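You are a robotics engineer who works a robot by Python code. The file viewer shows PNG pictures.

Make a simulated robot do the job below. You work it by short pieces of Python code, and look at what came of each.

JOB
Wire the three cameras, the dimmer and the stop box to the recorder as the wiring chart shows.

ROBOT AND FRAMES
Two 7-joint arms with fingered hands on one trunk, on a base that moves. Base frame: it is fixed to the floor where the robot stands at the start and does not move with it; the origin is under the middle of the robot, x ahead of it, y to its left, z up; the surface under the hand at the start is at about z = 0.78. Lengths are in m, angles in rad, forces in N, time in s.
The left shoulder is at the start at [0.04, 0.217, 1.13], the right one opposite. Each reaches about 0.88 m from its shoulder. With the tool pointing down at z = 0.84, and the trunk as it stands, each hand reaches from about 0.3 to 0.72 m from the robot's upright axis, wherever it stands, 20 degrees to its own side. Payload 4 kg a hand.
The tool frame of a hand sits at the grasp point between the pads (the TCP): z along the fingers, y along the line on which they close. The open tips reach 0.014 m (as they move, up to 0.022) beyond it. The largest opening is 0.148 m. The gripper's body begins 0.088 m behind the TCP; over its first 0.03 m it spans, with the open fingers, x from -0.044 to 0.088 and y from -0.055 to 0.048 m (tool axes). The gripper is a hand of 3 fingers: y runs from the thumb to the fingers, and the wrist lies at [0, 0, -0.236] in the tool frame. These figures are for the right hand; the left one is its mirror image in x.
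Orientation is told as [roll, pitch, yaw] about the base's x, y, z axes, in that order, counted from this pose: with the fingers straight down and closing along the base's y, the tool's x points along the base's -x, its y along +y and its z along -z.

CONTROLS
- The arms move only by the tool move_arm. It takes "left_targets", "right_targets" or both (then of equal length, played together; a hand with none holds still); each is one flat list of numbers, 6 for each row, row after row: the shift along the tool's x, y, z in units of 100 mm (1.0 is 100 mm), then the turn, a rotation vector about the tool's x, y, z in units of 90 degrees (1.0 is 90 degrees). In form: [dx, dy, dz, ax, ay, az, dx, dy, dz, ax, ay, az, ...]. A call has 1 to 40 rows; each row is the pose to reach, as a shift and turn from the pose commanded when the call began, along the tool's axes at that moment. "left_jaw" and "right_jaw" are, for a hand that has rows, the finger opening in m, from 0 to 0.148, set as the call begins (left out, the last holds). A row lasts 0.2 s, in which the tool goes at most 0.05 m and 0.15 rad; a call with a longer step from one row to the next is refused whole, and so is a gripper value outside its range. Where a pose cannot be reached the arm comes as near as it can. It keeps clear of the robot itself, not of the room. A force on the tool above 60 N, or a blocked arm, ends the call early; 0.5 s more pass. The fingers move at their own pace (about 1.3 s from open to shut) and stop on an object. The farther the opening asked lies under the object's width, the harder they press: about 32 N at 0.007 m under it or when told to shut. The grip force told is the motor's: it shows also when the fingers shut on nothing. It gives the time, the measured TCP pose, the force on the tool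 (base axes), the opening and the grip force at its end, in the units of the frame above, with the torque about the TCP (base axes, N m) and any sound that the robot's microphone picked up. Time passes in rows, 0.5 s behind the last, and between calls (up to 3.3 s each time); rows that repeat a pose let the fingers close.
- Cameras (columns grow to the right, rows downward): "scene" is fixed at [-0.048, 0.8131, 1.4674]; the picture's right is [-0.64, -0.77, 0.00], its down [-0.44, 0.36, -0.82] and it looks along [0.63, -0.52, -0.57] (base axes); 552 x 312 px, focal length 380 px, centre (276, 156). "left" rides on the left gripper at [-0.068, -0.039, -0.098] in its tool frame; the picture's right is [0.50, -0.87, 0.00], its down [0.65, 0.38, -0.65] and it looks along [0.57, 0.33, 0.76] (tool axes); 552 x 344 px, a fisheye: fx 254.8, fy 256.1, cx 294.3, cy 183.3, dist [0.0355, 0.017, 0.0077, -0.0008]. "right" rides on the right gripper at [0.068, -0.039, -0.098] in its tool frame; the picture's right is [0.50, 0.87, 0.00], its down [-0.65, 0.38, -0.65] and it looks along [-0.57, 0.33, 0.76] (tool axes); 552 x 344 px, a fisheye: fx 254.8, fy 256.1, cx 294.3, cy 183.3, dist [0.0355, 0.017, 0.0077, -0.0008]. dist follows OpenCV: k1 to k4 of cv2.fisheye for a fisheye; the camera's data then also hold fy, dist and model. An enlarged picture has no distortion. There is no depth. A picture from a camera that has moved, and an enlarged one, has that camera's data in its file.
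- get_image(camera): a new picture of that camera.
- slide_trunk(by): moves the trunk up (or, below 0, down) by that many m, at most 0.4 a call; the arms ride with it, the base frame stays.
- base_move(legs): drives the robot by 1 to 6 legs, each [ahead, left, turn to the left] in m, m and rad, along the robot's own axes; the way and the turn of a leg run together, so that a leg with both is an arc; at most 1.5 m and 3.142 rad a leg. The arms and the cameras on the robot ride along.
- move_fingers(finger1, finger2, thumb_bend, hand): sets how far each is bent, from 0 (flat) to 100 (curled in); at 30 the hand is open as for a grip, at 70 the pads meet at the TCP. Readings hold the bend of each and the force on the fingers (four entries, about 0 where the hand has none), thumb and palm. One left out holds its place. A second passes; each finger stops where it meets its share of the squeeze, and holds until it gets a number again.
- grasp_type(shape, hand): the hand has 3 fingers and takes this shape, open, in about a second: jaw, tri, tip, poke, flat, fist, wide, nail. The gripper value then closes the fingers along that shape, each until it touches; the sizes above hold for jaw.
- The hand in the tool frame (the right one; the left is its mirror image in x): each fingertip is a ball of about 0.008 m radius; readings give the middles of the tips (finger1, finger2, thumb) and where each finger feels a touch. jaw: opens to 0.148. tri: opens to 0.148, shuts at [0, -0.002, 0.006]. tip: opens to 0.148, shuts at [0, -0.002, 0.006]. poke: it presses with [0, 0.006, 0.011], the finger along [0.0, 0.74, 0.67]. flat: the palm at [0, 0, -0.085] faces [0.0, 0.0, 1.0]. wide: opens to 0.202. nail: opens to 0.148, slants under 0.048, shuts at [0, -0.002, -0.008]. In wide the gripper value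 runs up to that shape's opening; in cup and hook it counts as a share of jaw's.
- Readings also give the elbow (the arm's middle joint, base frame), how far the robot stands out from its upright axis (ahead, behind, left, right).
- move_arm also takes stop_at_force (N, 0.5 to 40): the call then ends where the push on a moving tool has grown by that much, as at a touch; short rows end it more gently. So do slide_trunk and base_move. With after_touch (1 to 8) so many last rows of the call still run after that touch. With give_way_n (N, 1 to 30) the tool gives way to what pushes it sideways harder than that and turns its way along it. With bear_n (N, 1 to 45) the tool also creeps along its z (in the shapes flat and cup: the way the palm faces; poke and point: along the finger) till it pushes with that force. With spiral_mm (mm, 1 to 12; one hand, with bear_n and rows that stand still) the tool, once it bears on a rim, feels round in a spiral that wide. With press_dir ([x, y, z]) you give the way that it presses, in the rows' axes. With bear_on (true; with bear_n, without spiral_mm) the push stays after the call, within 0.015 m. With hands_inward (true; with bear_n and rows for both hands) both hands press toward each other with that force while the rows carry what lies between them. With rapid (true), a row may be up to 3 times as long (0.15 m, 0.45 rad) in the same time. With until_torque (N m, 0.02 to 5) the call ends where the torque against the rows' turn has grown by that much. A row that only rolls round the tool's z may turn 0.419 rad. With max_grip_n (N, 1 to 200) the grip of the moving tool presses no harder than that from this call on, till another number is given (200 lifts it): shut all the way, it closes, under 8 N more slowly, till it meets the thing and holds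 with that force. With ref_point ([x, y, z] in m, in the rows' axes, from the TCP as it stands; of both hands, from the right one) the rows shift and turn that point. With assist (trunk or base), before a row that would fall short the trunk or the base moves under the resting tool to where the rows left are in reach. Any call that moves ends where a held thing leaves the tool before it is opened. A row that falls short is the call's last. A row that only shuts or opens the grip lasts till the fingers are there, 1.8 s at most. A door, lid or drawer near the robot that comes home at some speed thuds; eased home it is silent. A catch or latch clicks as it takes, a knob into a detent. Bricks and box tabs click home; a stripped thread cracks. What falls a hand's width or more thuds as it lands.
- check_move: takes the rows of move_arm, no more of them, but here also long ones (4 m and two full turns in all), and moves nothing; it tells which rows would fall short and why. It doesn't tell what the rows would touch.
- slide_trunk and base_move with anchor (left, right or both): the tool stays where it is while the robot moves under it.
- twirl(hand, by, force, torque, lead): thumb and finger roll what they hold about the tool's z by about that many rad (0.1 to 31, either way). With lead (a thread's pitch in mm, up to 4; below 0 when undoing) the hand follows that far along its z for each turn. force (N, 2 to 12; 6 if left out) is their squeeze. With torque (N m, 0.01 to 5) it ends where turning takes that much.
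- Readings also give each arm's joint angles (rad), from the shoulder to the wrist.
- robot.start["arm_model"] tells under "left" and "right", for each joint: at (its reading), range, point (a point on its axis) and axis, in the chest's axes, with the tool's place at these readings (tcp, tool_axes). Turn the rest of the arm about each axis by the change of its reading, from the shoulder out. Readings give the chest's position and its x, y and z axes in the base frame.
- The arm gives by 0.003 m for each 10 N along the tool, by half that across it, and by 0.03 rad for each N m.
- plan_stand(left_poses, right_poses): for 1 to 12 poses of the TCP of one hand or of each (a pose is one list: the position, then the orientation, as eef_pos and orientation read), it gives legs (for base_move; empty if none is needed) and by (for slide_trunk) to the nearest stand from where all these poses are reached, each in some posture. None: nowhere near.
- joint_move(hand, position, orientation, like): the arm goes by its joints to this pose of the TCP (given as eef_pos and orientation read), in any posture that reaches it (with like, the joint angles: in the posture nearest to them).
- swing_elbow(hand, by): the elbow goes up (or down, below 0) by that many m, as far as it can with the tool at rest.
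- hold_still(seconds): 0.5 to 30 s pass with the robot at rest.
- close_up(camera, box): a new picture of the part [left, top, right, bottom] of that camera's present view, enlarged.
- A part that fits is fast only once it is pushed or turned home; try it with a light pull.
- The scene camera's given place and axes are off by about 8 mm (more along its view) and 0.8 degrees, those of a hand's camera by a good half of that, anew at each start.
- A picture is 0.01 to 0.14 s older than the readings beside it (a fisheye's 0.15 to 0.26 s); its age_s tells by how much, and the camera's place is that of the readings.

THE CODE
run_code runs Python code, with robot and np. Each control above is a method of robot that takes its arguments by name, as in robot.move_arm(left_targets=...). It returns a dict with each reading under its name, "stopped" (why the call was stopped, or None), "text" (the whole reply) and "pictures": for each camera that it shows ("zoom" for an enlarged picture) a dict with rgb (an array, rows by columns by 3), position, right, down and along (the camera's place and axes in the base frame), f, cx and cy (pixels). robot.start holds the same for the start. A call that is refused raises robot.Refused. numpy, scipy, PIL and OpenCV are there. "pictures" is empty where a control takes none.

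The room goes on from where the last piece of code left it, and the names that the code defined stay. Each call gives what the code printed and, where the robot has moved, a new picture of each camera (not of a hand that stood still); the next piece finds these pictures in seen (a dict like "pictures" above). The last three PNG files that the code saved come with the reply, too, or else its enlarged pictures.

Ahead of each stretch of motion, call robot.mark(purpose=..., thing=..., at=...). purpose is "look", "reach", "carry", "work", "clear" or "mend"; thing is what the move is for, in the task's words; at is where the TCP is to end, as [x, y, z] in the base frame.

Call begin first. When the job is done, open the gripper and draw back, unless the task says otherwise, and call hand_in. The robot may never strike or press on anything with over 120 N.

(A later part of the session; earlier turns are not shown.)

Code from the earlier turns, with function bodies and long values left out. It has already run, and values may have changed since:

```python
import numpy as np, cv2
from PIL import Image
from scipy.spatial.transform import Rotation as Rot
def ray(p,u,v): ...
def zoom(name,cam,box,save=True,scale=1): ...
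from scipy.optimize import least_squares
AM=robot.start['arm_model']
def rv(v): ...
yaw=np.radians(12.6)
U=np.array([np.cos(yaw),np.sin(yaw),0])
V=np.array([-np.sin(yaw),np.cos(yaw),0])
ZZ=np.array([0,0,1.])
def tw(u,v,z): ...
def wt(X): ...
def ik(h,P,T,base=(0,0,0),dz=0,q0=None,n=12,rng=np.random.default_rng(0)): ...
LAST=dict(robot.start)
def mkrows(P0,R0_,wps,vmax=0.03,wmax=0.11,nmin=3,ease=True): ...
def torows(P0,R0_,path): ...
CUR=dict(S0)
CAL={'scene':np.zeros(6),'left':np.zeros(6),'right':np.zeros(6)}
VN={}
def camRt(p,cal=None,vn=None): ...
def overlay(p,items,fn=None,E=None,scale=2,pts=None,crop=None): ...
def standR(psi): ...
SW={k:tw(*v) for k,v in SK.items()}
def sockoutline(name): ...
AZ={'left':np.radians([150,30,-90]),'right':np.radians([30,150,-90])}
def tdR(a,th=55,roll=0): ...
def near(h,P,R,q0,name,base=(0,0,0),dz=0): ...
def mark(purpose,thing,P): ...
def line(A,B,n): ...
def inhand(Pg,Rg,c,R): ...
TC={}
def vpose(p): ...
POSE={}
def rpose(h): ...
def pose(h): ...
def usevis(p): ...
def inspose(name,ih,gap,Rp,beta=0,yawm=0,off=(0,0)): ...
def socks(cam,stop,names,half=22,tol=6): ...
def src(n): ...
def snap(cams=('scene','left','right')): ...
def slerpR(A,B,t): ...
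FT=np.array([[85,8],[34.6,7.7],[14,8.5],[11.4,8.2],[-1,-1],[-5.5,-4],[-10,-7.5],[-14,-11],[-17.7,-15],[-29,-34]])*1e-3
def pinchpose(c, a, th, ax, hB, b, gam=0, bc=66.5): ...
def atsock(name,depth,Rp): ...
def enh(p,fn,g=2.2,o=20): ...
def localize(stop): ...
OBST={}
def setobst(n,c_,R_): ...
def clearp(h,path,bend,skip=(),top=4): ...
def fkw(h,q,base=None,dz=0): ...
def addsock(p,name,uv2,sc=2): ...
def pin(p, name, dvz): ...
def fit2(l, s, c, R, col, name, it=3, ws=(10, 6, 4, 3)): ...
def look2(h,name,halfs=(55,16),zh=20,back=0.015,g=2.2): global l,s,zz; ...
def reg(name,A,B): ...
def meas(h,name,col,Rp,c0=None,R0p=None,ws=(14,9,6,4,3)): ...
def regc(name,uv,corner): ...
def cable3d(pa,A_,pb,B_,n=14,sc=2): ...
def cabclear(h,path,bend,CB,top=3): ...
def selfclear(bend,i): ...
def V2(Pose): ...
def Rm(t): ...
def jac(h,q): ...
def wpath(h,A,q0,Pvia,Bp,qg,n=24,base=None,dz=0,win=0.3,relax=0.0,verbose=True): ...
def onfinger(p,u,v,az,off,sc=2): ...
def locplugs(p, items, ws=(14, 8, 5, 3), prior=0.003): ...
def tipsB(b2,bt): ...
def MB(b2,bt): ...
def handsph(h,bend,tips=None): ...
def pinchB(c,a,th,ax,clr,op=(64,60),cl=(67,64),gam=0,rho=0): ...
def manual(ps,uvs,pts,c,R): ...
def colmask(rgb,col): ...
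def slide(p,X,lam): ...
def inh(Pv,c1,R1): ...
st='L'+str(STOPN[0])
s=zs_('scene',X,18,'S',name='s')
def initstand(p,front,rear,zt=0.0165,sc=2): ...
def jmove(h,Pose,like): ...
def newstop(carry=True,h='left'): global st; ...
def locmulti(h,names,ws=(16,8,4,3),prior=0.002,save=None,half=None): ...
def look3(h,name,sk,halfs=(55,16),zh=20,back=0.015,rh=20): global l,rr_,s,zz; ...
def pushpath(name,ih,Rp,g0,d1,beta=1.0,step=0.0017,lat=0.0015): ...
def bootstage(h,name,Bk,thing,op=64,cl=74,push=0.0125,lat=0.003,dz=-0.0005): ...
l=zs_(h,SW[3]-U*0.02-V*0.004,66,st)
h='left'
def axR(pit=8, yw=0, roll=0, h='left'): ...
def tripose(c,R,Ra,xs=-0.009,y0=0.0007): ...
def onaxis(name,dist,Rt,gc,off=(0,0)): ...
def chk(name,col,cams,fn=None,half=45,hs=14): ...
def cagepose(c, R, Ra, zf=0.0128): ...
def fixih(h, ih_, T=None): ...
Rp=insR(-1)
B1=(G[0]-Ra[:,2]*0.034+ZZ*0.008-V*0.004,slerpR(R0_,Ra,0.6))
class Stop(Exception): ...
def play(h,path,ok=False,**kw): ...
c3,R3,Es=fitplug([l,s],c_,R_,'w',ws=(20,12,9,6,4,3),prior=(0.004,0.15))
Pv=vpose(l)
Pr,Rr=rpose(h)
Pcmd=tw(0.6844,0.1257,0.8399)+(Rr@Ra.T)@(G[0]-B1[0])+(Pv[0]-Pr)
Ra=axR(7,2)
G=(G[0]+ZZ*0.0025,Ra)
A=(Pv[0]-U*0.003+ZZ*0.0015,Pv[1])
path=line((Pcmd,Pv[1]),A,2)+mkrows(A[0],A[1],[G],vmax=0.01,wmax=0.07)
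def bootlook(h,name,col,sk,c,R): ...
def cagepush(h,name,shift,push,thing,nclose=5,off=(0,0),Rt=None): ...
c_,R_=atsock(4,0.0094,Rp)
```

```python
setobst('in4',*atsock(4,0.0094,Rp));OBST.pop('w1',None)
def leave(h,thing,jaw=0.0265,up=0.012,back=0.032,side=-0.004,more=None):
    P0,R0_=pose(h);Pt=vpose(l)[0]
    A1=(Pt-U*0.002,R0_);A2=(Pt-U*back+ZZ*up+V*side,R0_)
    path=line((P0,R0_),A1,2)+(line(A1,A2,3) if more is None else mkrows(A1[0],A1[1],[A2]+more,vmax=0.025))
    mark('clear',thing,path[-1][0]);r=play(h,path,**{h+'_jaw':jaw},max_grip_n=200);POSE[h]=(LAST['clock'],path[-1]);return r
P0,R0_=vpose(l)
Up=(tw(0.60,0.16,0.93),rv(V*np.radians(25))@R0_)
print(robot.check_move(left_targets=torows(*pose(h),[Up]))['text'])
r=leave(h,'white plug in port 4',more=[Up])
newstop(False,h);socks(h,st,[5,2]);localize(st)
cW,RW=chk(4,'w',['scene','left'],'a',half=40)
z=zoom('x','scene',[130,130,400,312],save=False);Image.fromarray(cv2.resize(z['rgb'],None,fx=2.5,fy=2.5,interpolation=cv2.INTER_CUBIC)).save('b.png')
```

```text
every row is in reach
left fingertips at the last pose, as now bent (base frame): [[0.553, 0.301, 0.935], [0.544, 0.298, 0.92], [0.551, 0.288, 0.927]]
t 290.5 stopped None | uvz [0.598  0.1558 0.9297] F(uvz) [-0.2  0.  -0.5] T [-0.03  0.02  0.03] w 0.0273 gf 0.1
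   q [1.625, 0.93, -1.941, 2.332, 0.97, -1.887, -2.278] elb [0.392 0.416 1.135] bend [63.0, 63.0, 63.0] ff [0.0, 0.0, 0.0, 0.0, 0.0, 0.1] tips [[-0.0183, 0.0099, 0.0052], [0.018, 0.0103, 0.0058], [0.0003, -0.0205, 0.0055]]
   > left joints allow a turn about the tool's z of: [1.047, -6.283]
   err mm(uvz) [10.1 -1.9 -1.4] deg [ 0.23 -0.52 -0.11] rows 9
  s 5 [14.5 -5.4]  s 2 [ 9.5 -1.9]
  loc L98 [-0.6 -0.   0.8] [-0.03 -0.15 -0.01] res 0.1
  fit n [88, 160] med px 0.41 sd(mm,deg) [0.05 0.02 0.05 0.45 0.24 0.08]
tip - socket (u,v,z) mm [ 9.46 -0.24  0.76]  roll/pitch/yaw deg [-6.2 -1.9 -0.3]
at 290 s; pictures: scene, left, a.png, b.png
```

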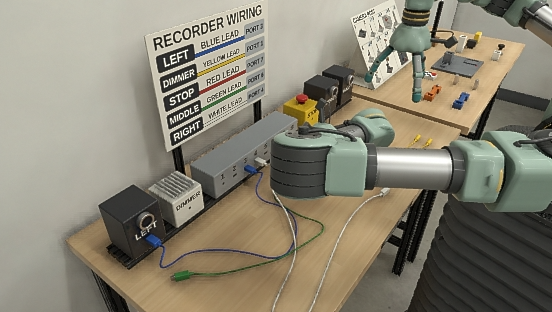

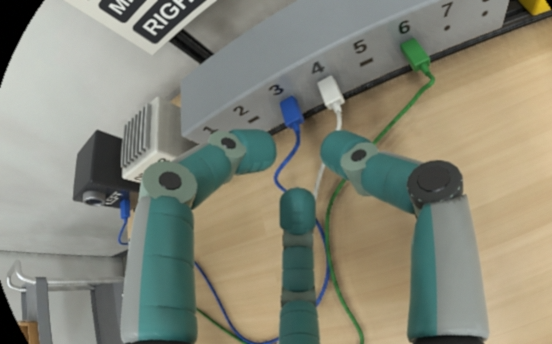

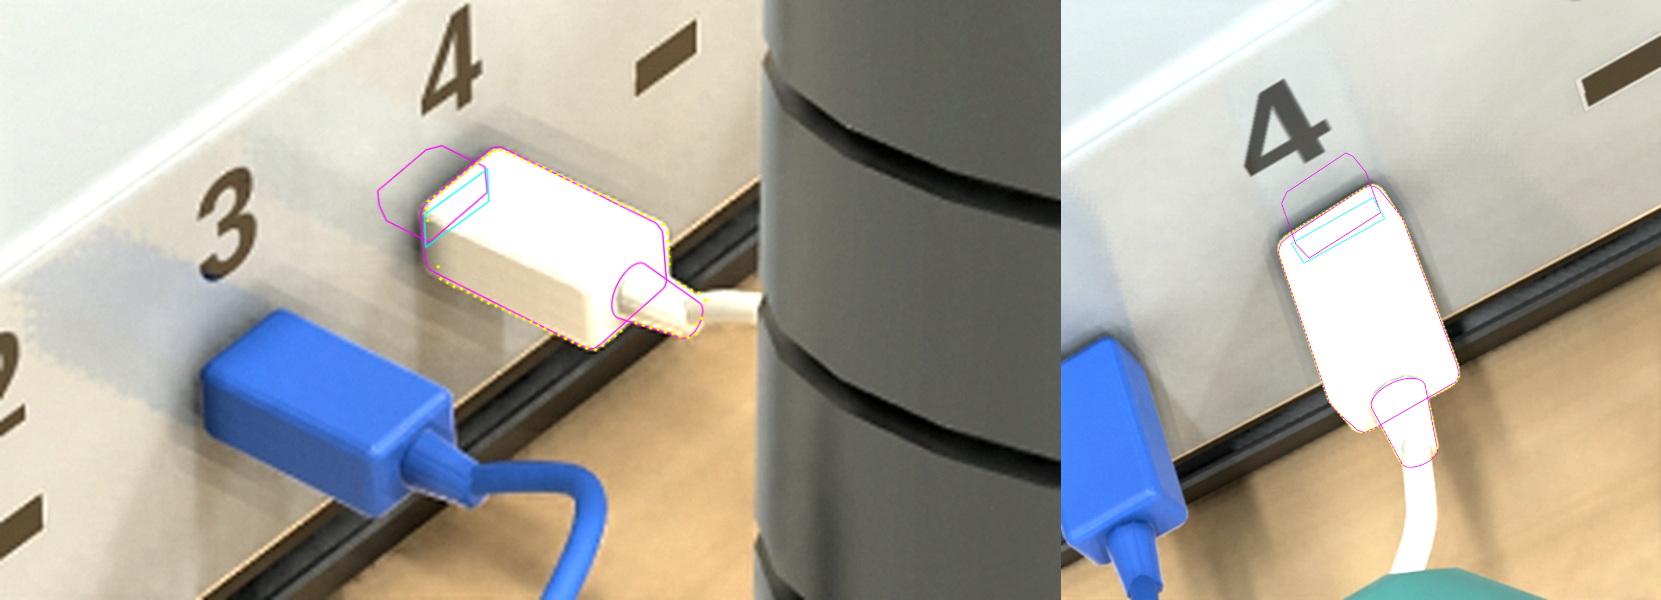

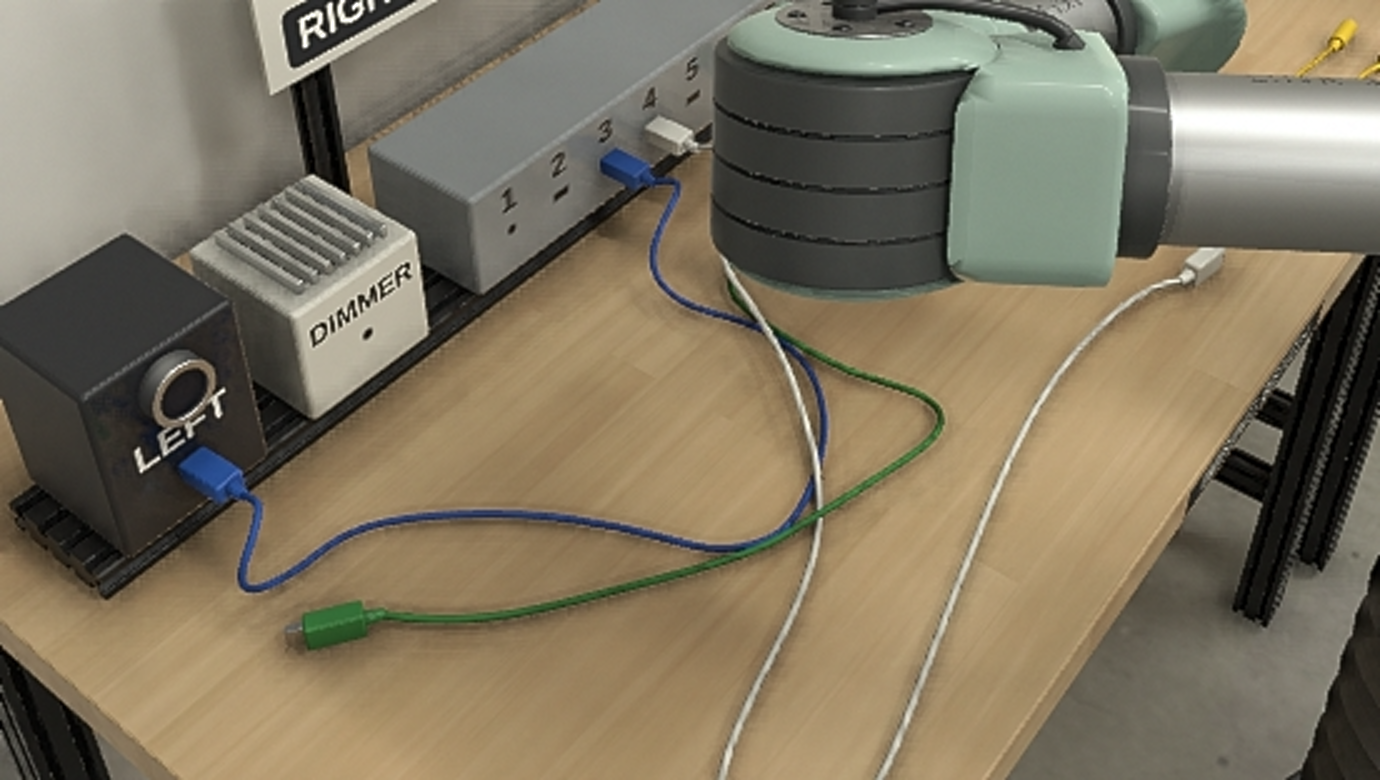

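```python
print(TC);print(CAL);print({k:v.round(4) for k,v in VN.items() if k.startswith('R')})
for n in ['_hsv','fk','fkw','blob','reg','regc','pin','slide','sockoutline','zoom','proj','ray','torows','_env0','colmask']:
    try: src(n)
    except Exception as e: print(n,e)
print(AZ);print(FT if len(str(FT))<3000 else str(FT)[:3000]);print({k:wt(v).round(4) for k,v in SW.items()})
```

```text
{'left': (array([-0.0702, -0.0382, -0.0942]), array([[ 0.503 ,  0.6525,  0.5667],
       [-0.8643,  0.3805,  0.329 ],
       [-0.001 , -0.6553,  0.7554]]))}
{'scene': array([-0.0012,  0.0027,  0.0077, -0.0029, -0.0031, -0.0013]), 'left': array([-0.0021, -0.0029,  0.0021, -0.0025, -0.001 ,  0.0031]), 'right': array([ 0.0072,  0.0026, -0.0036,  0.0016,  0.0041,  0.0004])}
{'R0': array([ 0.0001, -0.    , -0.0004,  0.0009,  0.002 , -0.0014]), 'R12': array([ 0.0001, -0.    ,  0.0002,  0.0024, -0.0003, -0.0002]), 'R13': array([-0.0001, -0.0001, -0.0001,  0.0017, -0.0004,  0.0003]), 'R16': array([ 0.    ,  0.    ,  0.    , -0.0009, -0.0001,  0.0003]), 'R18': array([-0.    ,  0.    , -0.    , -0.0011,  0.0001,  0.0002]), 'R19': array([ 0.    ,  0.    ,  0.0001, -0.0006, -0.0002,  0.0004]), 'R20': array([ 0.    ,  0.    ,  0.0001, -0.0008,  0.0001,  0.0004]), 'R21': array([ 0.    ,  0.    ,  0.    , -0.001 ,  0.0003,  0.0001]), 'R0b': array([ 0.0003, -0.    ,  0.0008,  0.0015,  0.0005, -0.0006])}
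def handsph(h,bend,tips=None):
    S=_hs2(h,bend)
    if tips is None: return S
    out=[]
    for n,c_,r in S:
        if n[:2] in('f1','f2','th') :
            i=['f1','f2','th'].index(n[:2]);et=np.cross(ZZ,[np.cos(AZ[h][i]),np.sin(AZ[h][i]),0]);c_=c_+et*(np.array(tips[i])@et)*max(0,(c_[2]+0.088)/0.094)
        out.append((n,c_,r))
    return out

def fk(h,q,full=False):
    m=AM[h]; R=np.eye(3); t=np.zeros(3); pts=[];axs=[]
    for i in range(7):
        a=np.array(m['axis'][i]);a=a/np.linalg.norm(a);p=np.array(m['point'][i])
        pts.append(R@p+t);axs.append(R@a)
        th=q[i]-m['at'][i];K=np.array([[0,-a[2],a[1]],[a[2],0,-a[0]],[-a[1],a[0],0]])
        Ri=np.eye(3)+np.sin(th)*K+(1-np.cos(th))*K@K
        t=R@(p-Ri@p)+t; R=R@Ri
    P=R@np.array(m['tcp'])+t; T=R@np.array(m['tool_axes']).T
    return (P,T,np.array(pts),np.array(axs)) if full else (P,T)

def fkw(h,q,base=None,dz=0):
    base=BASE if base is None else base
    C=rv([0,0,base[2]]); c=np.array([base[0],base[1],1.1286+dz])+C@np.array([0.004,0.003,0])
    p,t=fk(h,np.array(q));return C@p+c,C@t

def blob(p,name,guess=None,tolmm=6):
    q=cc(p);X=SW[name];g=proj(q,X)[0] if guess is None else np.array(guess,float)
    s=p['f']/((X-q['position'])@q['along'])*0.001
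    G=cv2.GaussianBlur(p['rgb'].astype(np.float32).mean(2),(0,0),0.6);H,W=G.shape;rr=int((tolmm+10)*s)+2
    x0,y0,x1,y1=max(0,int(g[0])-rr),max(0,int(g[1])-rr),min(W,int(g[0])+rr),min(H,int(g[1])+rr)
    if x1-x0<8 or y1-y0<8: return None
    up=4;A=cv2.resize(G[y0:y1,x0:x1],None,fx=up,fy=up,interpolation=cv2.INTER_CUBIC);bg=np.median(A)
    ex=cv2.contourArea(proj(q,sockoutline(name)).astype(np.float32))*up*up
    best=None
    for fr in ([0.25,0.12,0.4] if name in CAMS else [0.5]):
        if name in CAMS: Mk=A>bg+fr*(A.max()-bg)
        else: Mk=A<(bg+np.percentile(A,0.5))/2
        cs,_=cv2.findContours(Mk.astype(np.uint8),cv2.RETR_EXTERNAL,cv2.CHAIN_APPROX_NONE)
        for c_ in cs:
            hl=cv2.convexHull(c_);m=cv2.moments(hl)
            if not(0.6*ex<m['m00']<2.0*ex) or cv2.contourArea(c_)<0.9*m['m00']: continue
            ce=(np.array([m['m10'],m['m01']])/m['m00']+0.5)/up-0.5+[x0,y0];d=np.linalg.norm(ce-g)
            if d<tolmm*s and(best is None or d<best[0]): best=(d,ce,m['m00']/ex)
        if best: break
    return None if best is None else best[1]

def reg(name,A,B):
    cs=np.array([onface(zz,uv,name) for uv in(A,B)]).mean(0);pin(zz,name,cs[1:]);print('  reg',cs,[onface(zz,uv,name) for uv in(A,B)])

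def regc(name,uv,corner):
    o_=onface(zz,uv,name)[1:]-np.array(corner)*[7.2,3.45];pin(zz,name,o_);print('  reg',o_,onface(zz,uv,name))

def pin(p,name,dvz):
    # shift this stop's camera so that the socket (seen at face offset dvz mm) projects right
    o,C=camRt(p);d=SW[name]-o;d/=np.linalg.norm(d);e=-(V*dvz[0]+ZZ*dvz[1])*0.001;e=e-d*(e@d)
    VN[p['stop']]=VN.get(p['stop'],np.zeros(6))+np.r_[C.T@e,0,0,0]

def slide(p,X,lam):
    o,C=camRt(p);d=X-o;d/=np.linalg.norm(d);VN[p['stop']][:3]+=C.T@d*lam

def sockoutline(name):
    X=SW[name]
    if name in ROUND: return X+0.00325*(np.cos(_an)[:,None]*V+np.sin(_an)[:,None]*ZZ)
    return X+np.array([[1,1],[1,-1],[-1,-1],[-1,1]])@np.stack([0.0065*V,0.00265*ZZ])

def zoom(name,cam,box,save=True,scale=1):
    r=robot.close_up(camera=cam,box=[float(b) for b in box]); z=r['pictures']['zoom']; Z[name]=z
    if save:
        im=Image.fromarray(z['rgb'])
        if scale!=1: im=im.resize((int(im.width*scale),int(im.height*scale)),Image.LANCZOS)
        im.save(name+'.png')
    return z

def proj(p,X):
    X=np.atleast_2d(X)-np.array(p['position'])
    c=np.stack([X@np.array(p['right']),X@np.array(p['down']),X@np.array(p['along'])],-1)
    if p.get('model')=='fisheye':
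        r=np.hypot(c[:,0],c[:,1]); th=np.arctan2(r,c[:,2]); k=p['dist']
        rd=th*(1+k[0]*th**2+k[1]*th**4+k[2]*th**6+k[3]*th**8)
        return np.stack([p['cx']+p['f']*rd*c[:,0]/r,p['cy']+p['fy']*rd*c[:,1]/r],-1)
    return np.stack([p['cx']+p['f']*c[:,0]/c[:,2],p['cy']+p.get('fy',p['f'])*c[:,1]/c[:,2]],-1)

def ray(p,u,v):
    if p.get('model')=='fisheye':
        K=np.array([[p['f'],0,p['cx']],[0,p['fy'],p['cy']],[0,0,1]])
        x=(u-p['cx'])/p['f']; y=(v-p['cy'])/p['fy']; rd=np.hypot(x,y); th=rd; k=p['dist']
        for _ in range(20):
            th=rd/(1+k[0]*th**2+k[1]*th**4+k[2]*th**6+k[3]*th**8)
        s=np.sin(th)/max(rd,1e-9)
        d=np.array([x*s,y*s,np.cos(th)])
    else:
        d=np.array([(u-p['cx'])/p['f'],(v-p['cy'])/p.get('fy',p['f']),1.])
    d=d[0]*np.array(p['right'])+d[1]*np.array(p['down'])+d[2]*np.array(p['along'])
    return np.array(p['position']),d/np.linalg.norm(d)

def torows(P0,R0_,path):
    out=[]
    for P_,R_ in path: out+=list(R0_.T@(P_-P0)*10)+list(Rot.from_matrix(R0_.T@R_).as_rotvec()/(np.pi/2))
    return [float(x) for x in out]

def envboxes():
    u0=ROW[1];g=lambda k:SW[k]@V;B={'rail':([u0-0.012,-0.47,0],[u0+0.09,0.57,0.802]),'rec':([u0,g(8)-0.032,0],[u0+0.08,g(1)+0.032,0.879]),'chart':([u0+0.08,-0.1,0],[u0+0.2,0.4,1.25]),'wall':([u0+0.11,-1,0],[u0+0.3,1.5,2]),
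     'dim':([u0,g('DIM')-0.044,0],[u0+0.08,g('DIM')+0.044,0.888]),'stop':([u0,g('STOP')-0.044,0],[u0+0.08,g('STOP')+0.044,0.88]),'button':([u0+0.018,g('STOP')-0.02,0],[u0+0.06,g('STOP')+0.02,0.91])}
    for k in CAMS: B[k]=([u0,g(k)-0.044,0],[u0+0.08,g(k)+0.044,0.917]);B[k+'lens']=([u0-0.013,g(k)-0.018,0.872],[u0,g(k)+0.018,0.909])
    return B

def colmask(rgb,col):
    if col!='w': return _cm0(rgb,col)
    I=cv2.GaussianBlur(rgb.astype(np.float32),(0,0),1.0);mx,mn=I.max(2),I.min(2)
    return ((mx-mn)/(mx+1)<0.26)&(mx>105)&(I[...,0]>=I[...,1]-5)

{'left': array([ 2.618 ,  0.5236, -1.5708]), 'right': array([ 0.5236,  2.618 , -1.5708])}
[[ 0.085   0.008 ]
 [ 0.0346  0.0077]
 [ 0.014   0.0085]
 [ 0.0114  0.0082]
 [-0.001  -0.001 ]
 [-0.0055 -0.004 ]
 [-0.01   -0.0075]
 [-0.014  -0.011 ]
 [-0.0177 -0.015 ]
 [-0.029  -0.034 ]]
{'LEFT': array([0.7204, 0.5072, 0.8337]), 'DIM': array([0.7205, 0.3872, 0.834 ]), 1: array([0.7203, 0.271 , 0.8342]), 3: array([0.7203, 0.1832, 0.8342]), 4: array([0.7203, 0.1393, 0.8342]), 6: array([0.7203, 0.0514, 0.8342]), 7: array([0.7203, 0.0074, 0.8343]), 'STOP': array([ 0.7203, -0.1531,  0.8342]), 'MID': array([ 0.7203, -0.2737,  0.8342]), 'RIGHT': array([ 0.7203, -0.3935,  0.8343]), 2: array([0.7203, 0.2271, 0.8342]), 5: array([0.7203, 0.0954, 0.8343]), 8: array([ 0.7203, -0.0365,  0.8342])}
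at 290 s; pictures: none, as the robot has not moved
```

```python
def capfind(h,uv,half=16,show=None):
    z=zoom('cap',h,[uv[0]-half,uv[1]-half,uv[0]+half,uv[1]+half],save=False);I=cv2.GaussianBlur(z['rgb'].astype(np.float32),(0,0),1.5);G=I.mean(2);H,W=G.shape
    yy,xx=np.mgrid[:H,:W];c=(np.hypot(xx-W/2,yy-H/2)<W*0.12)
    sat=(I.max(2)-I.min(2))/(I.max(2)+1);dark=np.percentile(G[c],30);ring=(np.hypot(xx-W/2,yy-H/2)<W*0.36);bright=np.percentile(G[ring],75)
    M=((G<(dark+bright)/2)&(I[...,1]-I[...,0]<0.3*I[...,1]+4)).astype(np.uint8);M=cv2.morphologyEx(M,cv2.MORPH_OPEN,np.ones((7,7)))
    cs,_=cv2.findContours(M,cv2.RETR_EXTERNAL,cv2.CHAIN_APPROX_NONE);cs=[k for k in cs if len(k)>30]
    k=max(cs,key=lambda k:cv2.pointPolygonTest(k,(W/2,H/2),True));e=cv2.fitEllipse(cv2.convexHull(k))
    im=z['rgb'].copy();cv2.ellipse(im,e,(255,0,255),1)
    o,d=ray(z,*e[0]);C=np.stack([CUR[h]['right'],CUR[h]['down'],CUR[h]['along']],1)
    if show is not None: show.append(cv2.resize(im,(300,300)))
    return C.T@d,np.array(e[1])/z['f']
snap();sh=[]
CAPL=[capfind('left',uv,hf,sh) for uv,hf in(((227,143),16),((169,181),22),((358,155),16),((436,180),40))]
Image.fromarray(np.hstack(sh)).save('a.png');print(CAPL,LAST['left_fingertips'],LAST['left_grip_width'])
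z=zoom('cap','left',[130,110,490,330],save=False);Image.fromarray(z['rgb']).save('b.png');CAPZ=z
```

```text
[(array([-0.2531, -0.1533,  0.9552]), array([0.0425, 0.0716])), (array([-0.4642, -0.0088,  0.8857]), array([0.0801, 0.1192])), (array([ 0.2493, -0.1071,  0.9626]), array([0.0447, 0.0718])), (array([0.5228, 0.0178, 0.8524]), array([0.2461, 0.3036]))] [[-0.0183, 0.0099, 0.0052], [0.018, 0.0103, 0.0058], [0.0003, -0.0205, 0.0055]] 0.0273
at 290 s; pictures: a.png, b.png
```

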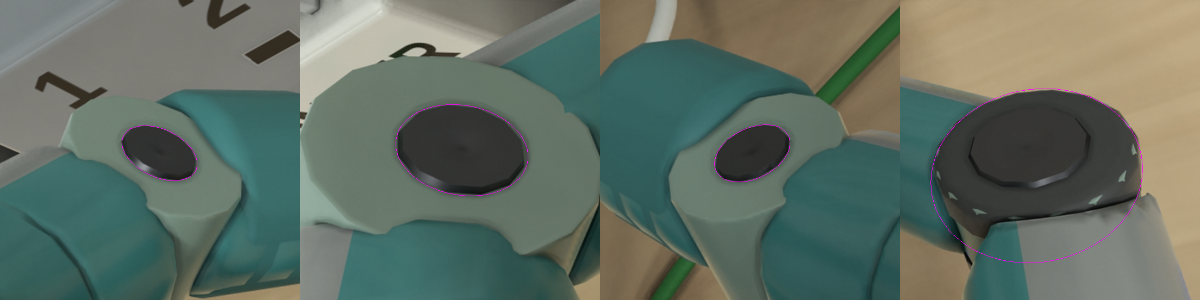

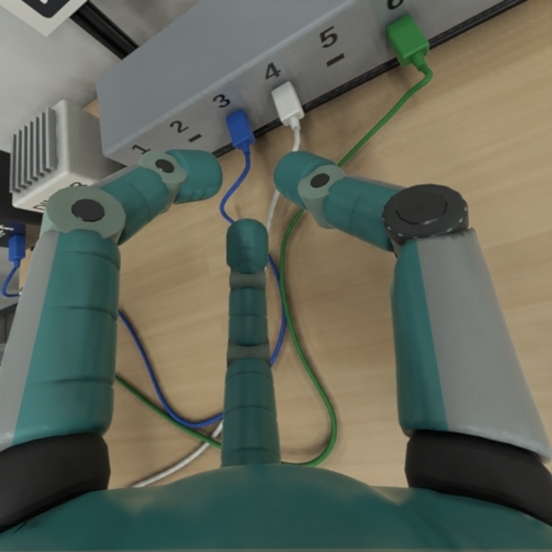

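```python
SL,SR=robot.start['pictures']['left'],robot.start['pictures']['right']
Image.fromarray(np.vstack([cv2.resize(SL['rgb'],None,fx=2.5,fy=2.5,interpolation=cv2.INTER_CUBIC),cv2.resize(SR['rgb'],None,fx=2.5,fy=2.5,interpolation=cv2.INTER_CUBIC)])).save('a.png')
print(robot.start['left_fingertips'],robot.start['right_fingertips'])
for hh in('left','right'):
    p=CUR[hh];P_,R_=rpose(hh);C=np.stack([p['right'],p['down'],p['along']],1);print(hh,R_.T@(np.array(p['position'])-P_),(R_.T@C).round(3))
    o,C=camRt({**p,'cam':hh});print('  cal',R_.T@(o-P_),(R_.T@C).round(3))
```

```text
[[-0.0708, 0.0417, 0.0069], [0.0712, 0.0411, 0.0058], [-0.0006, -0.0826, 0.0056]] [[0.0707, 0.0413, 0.0065], [-0.0711, 0.0403, 0.0065], [-0.0001, -0.0819, 0.0061]]
left [-0.0683 -0.0398 -0.0961] [[ 0.501  0.655  0.565]
 [-0.866  0.379  0.327]
 [ 0.    -0.653  0.757]]
  cal [-0.07   -0.0384 -0.0927] [[ 0.503  0.652  0.567]
 [-0.864  0.381  0.329]
 [-0.001 -0.655  0.755]]
right [ 0.0668 -0.0384 -0.098 ] [[ 0.498 -0.657 -0.567]
 [ 0.867  0.377  0.325]
 [ 0.    -0.653  0.757]]
  cal [ 0.0707 -0.0323 -0.1025] [[ 0.5   -0.658 -0.564]
 [ 0.866  0.377  0.328]
 [-0.003 -0.652  0.758]]
at 290 s; pictures: a.png
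```

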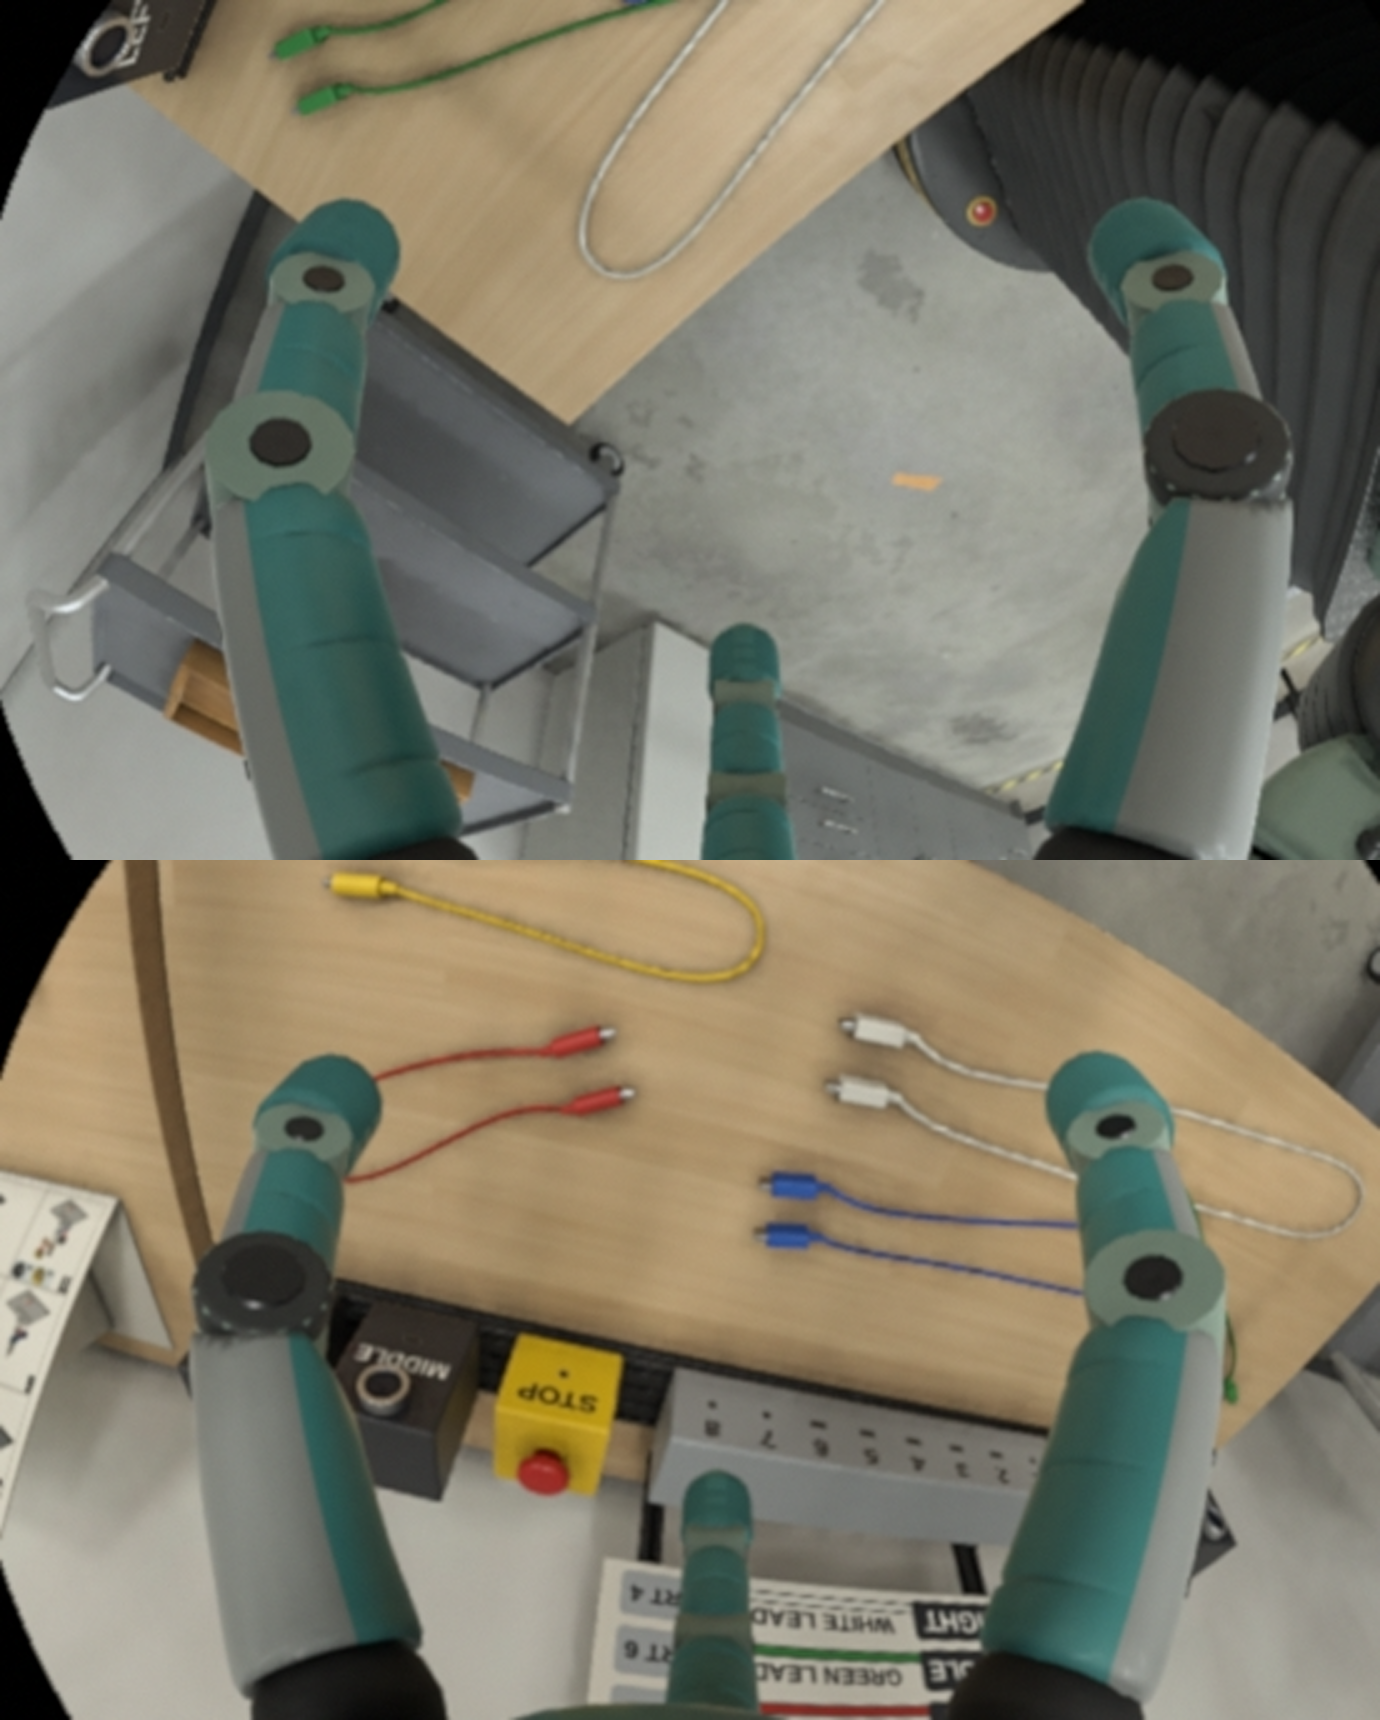

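```python
def camray(p,uv):
    q={**p,'position':[0,0,0],'right':np.array([1.,0,0]),'down':np.array([0,1.,0]),'along':np.array([0,0,1.])};return ray(q,*uv)[1]
def capc(p,uv,rad):
    G=cv2.resize(p['rgb'],None,fx=2.5,fy=2.5,interpolation=cv2.INTER_CUBIC).astype(float).mean(2);c=np.array(uv,float)
    yy,xx=np.mgrid[:G.shape[0],:G.shape[1]]
    for _ in range(3):
        e=np.hypot((xx-c[0])/rad[0],(yy-c[1])/rad[1]);lo=np.median(G[e<0.6]);hi=np.median(G[(e>1.15)&(e<1.35)]);w=np.clip((hi-G)/(hi-lo),0,1)*(e<1.2);w=(w>0.5)*1.
        c=np.array([(w*xx).sum(),(w*yy).sum()])/w.sum()
    return (c+0.5)/2.5-0.5
fl=[capc(SL,(324,278),(22,15)),capc(SL,(281,443),(33,25)),capc(SL,(1172,277),(22,15)),(np.array([1216,438])+.5)/2.5-.5,(np.array([744,624])+.5)/2.5-.5]
fr=[capc(SR,(1115,266),(21,14)),capc(SR,(1153,417),(31,23)),capc(SR,(304,269),(21,14)),(np.array([264,415])+.5)/2.5-.5,(np.array([716,611])+.5)/2.5-.5]
print(np.round(fl,1),np.round(fr,1))
tL,RL=TC['left']
def to3d(dc,i,off):
    et=np.cross(ZZ,[np.cos(AZ['left'][i]),np.sin(AZ['left'][i]),0]);et*=np.sign(et@tL);d=RL@dc;return tL+d*(off-tL@et)/(d@et)
X3=[to3d(camray(SL,fl[0]),0,0.009),to3d(camray(SL,fl[1]),0,0.011),to3d(camray(SL,fl[2]),2,0.009),to3d(camray(SL,fl[3]),2,0.013)]
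d=RL@camray(SL,fl[4]);X3.append(tL+d*np.linalg.norm(np.array([0.071,0.041,0.006])-tL))
print(np.round(np.array(X3)*1000,1))
Mx=np.diag([-1.,1,1])
RN=np.array([[0.5,-0.657,-0.567],[0.866,0.377,0.327],[0,-0.653,0.757]]);u_,_,vt=np.linalg.svd(RN);RN=u_@vt;tN=np.array([0.068,-0.039,-0.098])
def fitR(X3s,ds,ws):
    def f(x):
        Rc=RN@rv(x[3:]);t=tN+x[:3];rs=[]
        for X,dc,w in zip(X3s,ds,ws):
            y=Rc.T@(Mx@X-t);rs.append((y/np.linalg.norm(y)-dc)*np.linalg.norm(y)/w)
        return np.r_[np.concatenate(rs),x[:3]/0.006,(x[3:]-CAL['right'][3:])/0.003]
    r=least_squares(f,np.zeros(6),x_scale=1e-3);print(np.round(r.fun,1));return tN+r.x[:3],RN@rv(r.x[3:])
X30,D30=X3,[camray(SR,u) for u in fr]
TC['right']=fitR(X30,D30,[0.0003]*3+[0.0006,0.001]);print(TC['right'])
```

```text
[[129.1 111.2]
 [111.7 176.8]
 [468.4 110.8]
 [486.1 174.9]
 [297.3 249.3]] [[445.4 106. ]
 [460.5 166.5]
 [121.4 106.9]
 [105.3 165.7]
 [286.1 244.1]]
[[-72.6  31.5 -15.4]
 [-62.9  23.6 -48.4]
 [ -9.  -78.9 -15.3]
 [-13.  -65.  -49.4]
 [ 66.9  38.8  13.1]]
[ 0.6 -0.2 -0.5 -0.6 -0.5  0.4 -0.1  0.6  0.1 -0.1 -0.1 -0.1  0.8  0.4 -0.1  0.6  0.5 -0.3 -0.1  0.5 -0.7]
(array([ 0.0717, -0.0363, -0.0995]), array([[ 0.5036, -0.6558, -0.5624],
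       [ 0.8639,  0.3794,  0.3312],
       [-0.0038, -0.6527,  0.7576]]))
at 290 s; pictures: none, as the robot has not moved
```

```python
hr='right'
# keep the old resting calibration for stop R0b, use the mount for new stops
oldC=CAL['right'].copy()
CAL['right']=np.r_[RN.T@(TC['right'][0]-tN),Rot.from_matrix(RN.T@TC['right'][1]).as_rotvec()]
for k in list(VN):
    if k.startswith('R'): VN[k]=VN[k]+oldC-CAL['right']
print(CAL['right'],AM[hr]['range'])
cr,Rr1=OBST['r1'];ar=Rr1[:,0]
def listik(h,Pz,nm,n=30,base=(0,0,0),mm=0.1):
    sols=[s_ for s_ in ik(h,*Pz,base,n=n) if s_[2]>mm];print(nm,len(sols));seen_=[]
    for q,e,m in sorted(sols,key=lambda s_:(np.sign(s_[0][5]),s_[1][2])):
        if any(np.abs(q-k).max()<0.35 for k in seen_): continue
        seen_.append(q);print('   ',q.round(2),wt(e).round(2),round(m,2))
for th in(38,):
    Gp=pinchpose(cr,ar,th,-0.006,0.009,64,gam=0,bc=67);ihx=inhand(*Gp,cr,Rr1);print(ihx[0]*1000,ihx[1].round(2))
    Rpr=standR(yaw)
    I=inspose('STOP',ihx,-0.005,Rpr,0);I7=inspose(7,ihx,-0.005,Rpr,0)
    clearp(hr,[Gp],[64,64,100]);clearp(hr,[I],[67,67,100]);clearp(hr,[I7],[67,67,100])
    listik(hr,Gp,'pick');listik(hr,I,'STOP');listik(hr,I7,'7')
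    listik(hr,(SW['STOP']-U*0.048,tdR(U,78)),'cage STOP');listik(hr,(SW[7]-U*0.048,tdR(U,78)),'cage 7')
```

```text
[ 0.0042 -0.0004 -0.0024  0.0011  0.0057 -0.0017] [[-1.15192, 2.96706], [-0.40143, 2.56563], [-2.56563, 2.56563], [0.03491, 2.51327], [-2.86234, 2.86234], [-2.86234, 2.86234], [-3.00197, 3.00197]]
[-0.      4.8391 13.1237] [[ 0.    0.    1.  ]
 [-0.79 -0.62  0.  ]
 [ 0.62 -0.79  0.  ]]
   plugs mm: [('r2', -0.0, 'f2dip', 0), ('r1', 3.1, 'f2ball', 0), ('w2', 184.8, 'f2tip', 0), ('in6', 205.2, 'cam', 0)]
   clearance mm: [('table', np.float64(-0.9), 'f1tip', 0), ('MIDlens', np.float64(79.1), 'wrist', 0), ('MID', np.float64(86.0), 'wrist', 0)]
   plugs mm: [('r1', 125.0, 'thball', 0), ('r2', 149.0, 'body', 0), ('in6', 150.8, 'f2pip', 0), ('in4', 237.0, 'f2pip', 0)]
   clearance mm: [('stop', np.float64(17.2), 'f2ball', 0), ('button', np.float64(35.1), 'f2ball', 0), ('rail', np.float64(38.1), 'f1tip', 0)]
   plugs mm: [('in6', 4.6, 'f2dip', 0), ('in4', 82.2, 'f2pip', 0), ('in3', 123.4, 'f2pip', 0), ('r1', 179.6, 'f1pip', 0)]
   clearance mm: [('rec', np.float64(17.3), 'f1ball', 0), ('rail', np.float64(38.2), 'f1tip', 0), ('table', np.float64(49.9), 'f1tip', 0)]
pick 11
    [ 1.12  0.04 -0.62  0.62  2.12 -2.43  2.18] [ 0.32 -0.3   0.99] 0.43
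    [ 1.25  0.14 -1.26  0.62  2.5  -2.06  1.96] [ 0.32 -0.32  1.02] 0.36
    [ 1.36  0.16 -1.67  0.62 -1.55  1.88 -2.54] [ 0.33 -0.33  1.05] 0.46
STOP 12
    [ 0.87 -0.29 -0.19  1.15  0.41 -1.67 -2.55] [ 0.29 -0.18  0.93] 0.11
    [ 0.95 -0.1  -0.56  1.15  0.7  -1.66 -2.29] [ 0.3  -0.24  0.94] 0.3
    [ 1.17  0.1  -1.13  1.15  1.04 -1.46 -2.01] [ 0.32 -0.31  1.  ] 0.5
    [ 1.56  0.11 -1.92  1.15  1.36 -0.98 -1.78] [ 0.34 -0.32  1.12] 0.51
    [ 1.34  0.14 -1.48  1.15 -2.65  1.27  0.55] [ 0.33 -0.32  1.05] 0.21
    [ 1.55  0.12 -1.9   1.15 -2.32  1.    0.82] [ 0.34 -0.32  1.11] 0.52
7 6
    [ 1.18 -0.3  -1.11  0.82  0.86 -1.45 -1.92] [ 0.33 -0.16  1.01] 0.1
    [ 1.43 -0.26 -1.69  0.82  1.28 -1.2  -1.75] [ 0.35 -0.18  1.08] 0.14
    [ 1.51 -0.27 -1.88  0.82 -2.32  1.1   0.83] [ 0.35 -0.18  1.1 ] 0.13
cage STOP 19
    [ 0.42 -0.17 -0.34  1.48 -0.08 -0.68 -2.74] [ 0.17 -0.19  0.81] 0.23
    [ 0.58  0.09 -0.76  1.48 -0.19 -0.83 -2.07] [ 0.2  -0.28  0.84] 0.5
    [ 0.85  0.26 -1.25  1.48 -0.14 -1.03 -1.49] [ 0.24 -0.35  0.9 ] 0.66
    [ 1.25  0.26 -1.91  1.48  0.05 -1.24 -0.85] [ 0.3  -0.36  1.01] 0.66
    [ 1.47  0.13 -2.31  1.48  0.21 -1.34 -0.45] [ 0.33 -0.33  1.07] 0.25
    [ 0.44 -0.11 -0.41  1.47  2.67  0.7   0.18] [ 0.18 -0.21  0.81] 0.19
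    [ 0.62  0.14 -0.85  1.47  2.5   0.87  0.74] [ 0.21 -0.3   0.85] 0.36
    [ 0.87  0.27 -1.3   1.47  2.45  1.05  1.14] [ 0.25 -0.35  0.91] 0.41
cage 7 18
    [ 0.56 -0.27 -0.81  1.23 -0.51 -0.89 -1.92] [ 0.21 -0.15  0.85] 0.13
    [ 0.83 -0.12 -1.29  1.23 -0.21 -1.18 -1.43] [ 0.27 -0.21  0.89] 0.29
    [ 1.11 -0.1  -1.75  1.23  0.1  -1.36 -1.  ] [ 0.32 -0.23  0.97] 0.3
    [ 0.56 -0.27 -0.79  1.23  2.16  0.89  0.74] [ 0.21 -0.15  0.85] 0.13
    [ 0.77 -0.14 -1.18  1.23  2.25  1.12  0.99] [ 0.26 -0.2   0.88] 0.26
at 290 s; pictures: none, as the robot has not moved
```

```python
def trk(h,path,q,base=(0,0,0)):
    q=np.array(q,float);worst=9;mx=0
    for P_,R_ in path:
        s_=ik(h,P_,R_,base,0,q0=q,n=1)
        if not s_: return None,-1,0
        mx=max(mx,np.abs(s_[0][0]-q).max());q=s_[0][0];worst=min(worst,s_[0][2])
    return q,worst,mx
def yawpath(A,B,dyaw,n=16,lift=0.05):
    Rm=rv(ZZ*-dyaw)@B[1];out=[]
    for t in np.arange(1,n+1)/n:
        out.append((A[0]+(B[0]-A[0])*t+ZZ*lift*np.sin(np.pi*t),rv(ZZ*dyaw*t)@slerpR(A[1],Rm,t)))
    return out
picks=[[1.12,0.04,-0.62,0.62,2.12,-2.43,2.18],[1.25,0.14,-1.26,0.62,2.5,-2.06,1.96],[1.36,0.16,-1.67,0.62,-1.55,1.88,-2.54],[1.45,0.1,-2.2,0.62,-1.2,1.6,-2.7]]
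for q in picks:
    q=near(hr,*Gp,q,'pick')
    for nm,I_ in(('STOP',I),(7,I7)):
        q1,w,mx=trk(hr,yawpath(Gp,I_,np.radians(-120)),q);print('  ',nm,None if q1 is None else q1.round(2),round(w,2),round(mx,2))
        if q1 is None: continue
        for pit,yw,roll in((12,0,0),(12,-8,0),(18,-8,0),(12,-8,45),(12,-8,-45)):
            Rc=rv(ZZ*np.radians(yw))@rv(U*np.radians(roll))@tdR(U,90-pit) if roll==0 else rv(ZZ*np.radians(yw))@rv(V*np.radians(pit))@rv(U*np.radians(roll))@tdR(U,90)
            q2,w,mx=trk(hr,line(I_,(SW[nm]-U*0.075,Rc),10)+[(SW[nm]-U*0.045,Rc)],q1);print('       cage',pit,yw,roll,None if q2 is None else q2.round(2),round(w,2),round(mx,2))
```

```text
pick right [ 1.12  0.04 -0.62  0.62  2.12 -2.43  2.18] elb [ 0.32 -0.3   0.99] m 0.43
   STOP None -1 0
   7 None -1 0
pick right [ 1.25  0.14 -1.26  0.62  2.5  -2.06  1.96] elb [ 0.32 -0.32  1.02] m 0.36
   STOP None -1 0
   7 None -1 0
pick right [ 1.36  0.16 -1.67  0.62 -1.55  1.88 -2.54] elb [ 0.33 -0.33  1.05] m 0.46
   STOP [ 1.35  0.14 -1.49  1.15 -2.64  1.26  0.56] 0.22 0.22
       cage 12 0 0 None -1 0
       cage 12 -8 0 None -1 0
       cage 18 -8 0 None -1 0
       cage 12 -8 45 None -1 0
       cage 12 -8 -45 None -1 0
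   7 [ 1.36 -0.25 -1.53  0.82 -2.69  1.29  0.64] 0.15 0.24
       cage 12 0 0 None -1 0
       cage 12 -8 0 None -1 0
       cage 18 -8 0 None -1 0
       cage 12 -8 45 None -1 0
       cage 12 -8 -45 None -1 0
pick right [ 1.47  0.12 -2.11  0.62 -1.07  1.74 -2.58] elb [ 0.34 -0.32  1.08] m 0.42
   STOP [ 1.82 -0.1  -2.57  1.15 -1.74  0.49  1.16] 0.0 0.61
       cage 12 0 0 None -1 0
       cage 12 -8 0 None -1 0
       cage 18 -8 0 None -1 0
       cage 12 -8 45 None -1 0
       cage 12 -8 -45 None -1 0
   7 [ 1.71 -0.4  -2.45  0.82 -1.67  0.75  1.01] 0.0 0.63
       cage 12 0 0 None -1 0
       cage 12 -8 0 None -1 0
       cage 18 -8 0 None -1 0
       cage 12 -8 45 None -1 0
       cage 12 -8 -45 None -1 0
at 290 s; pictures: none, as the robot has not moved
```

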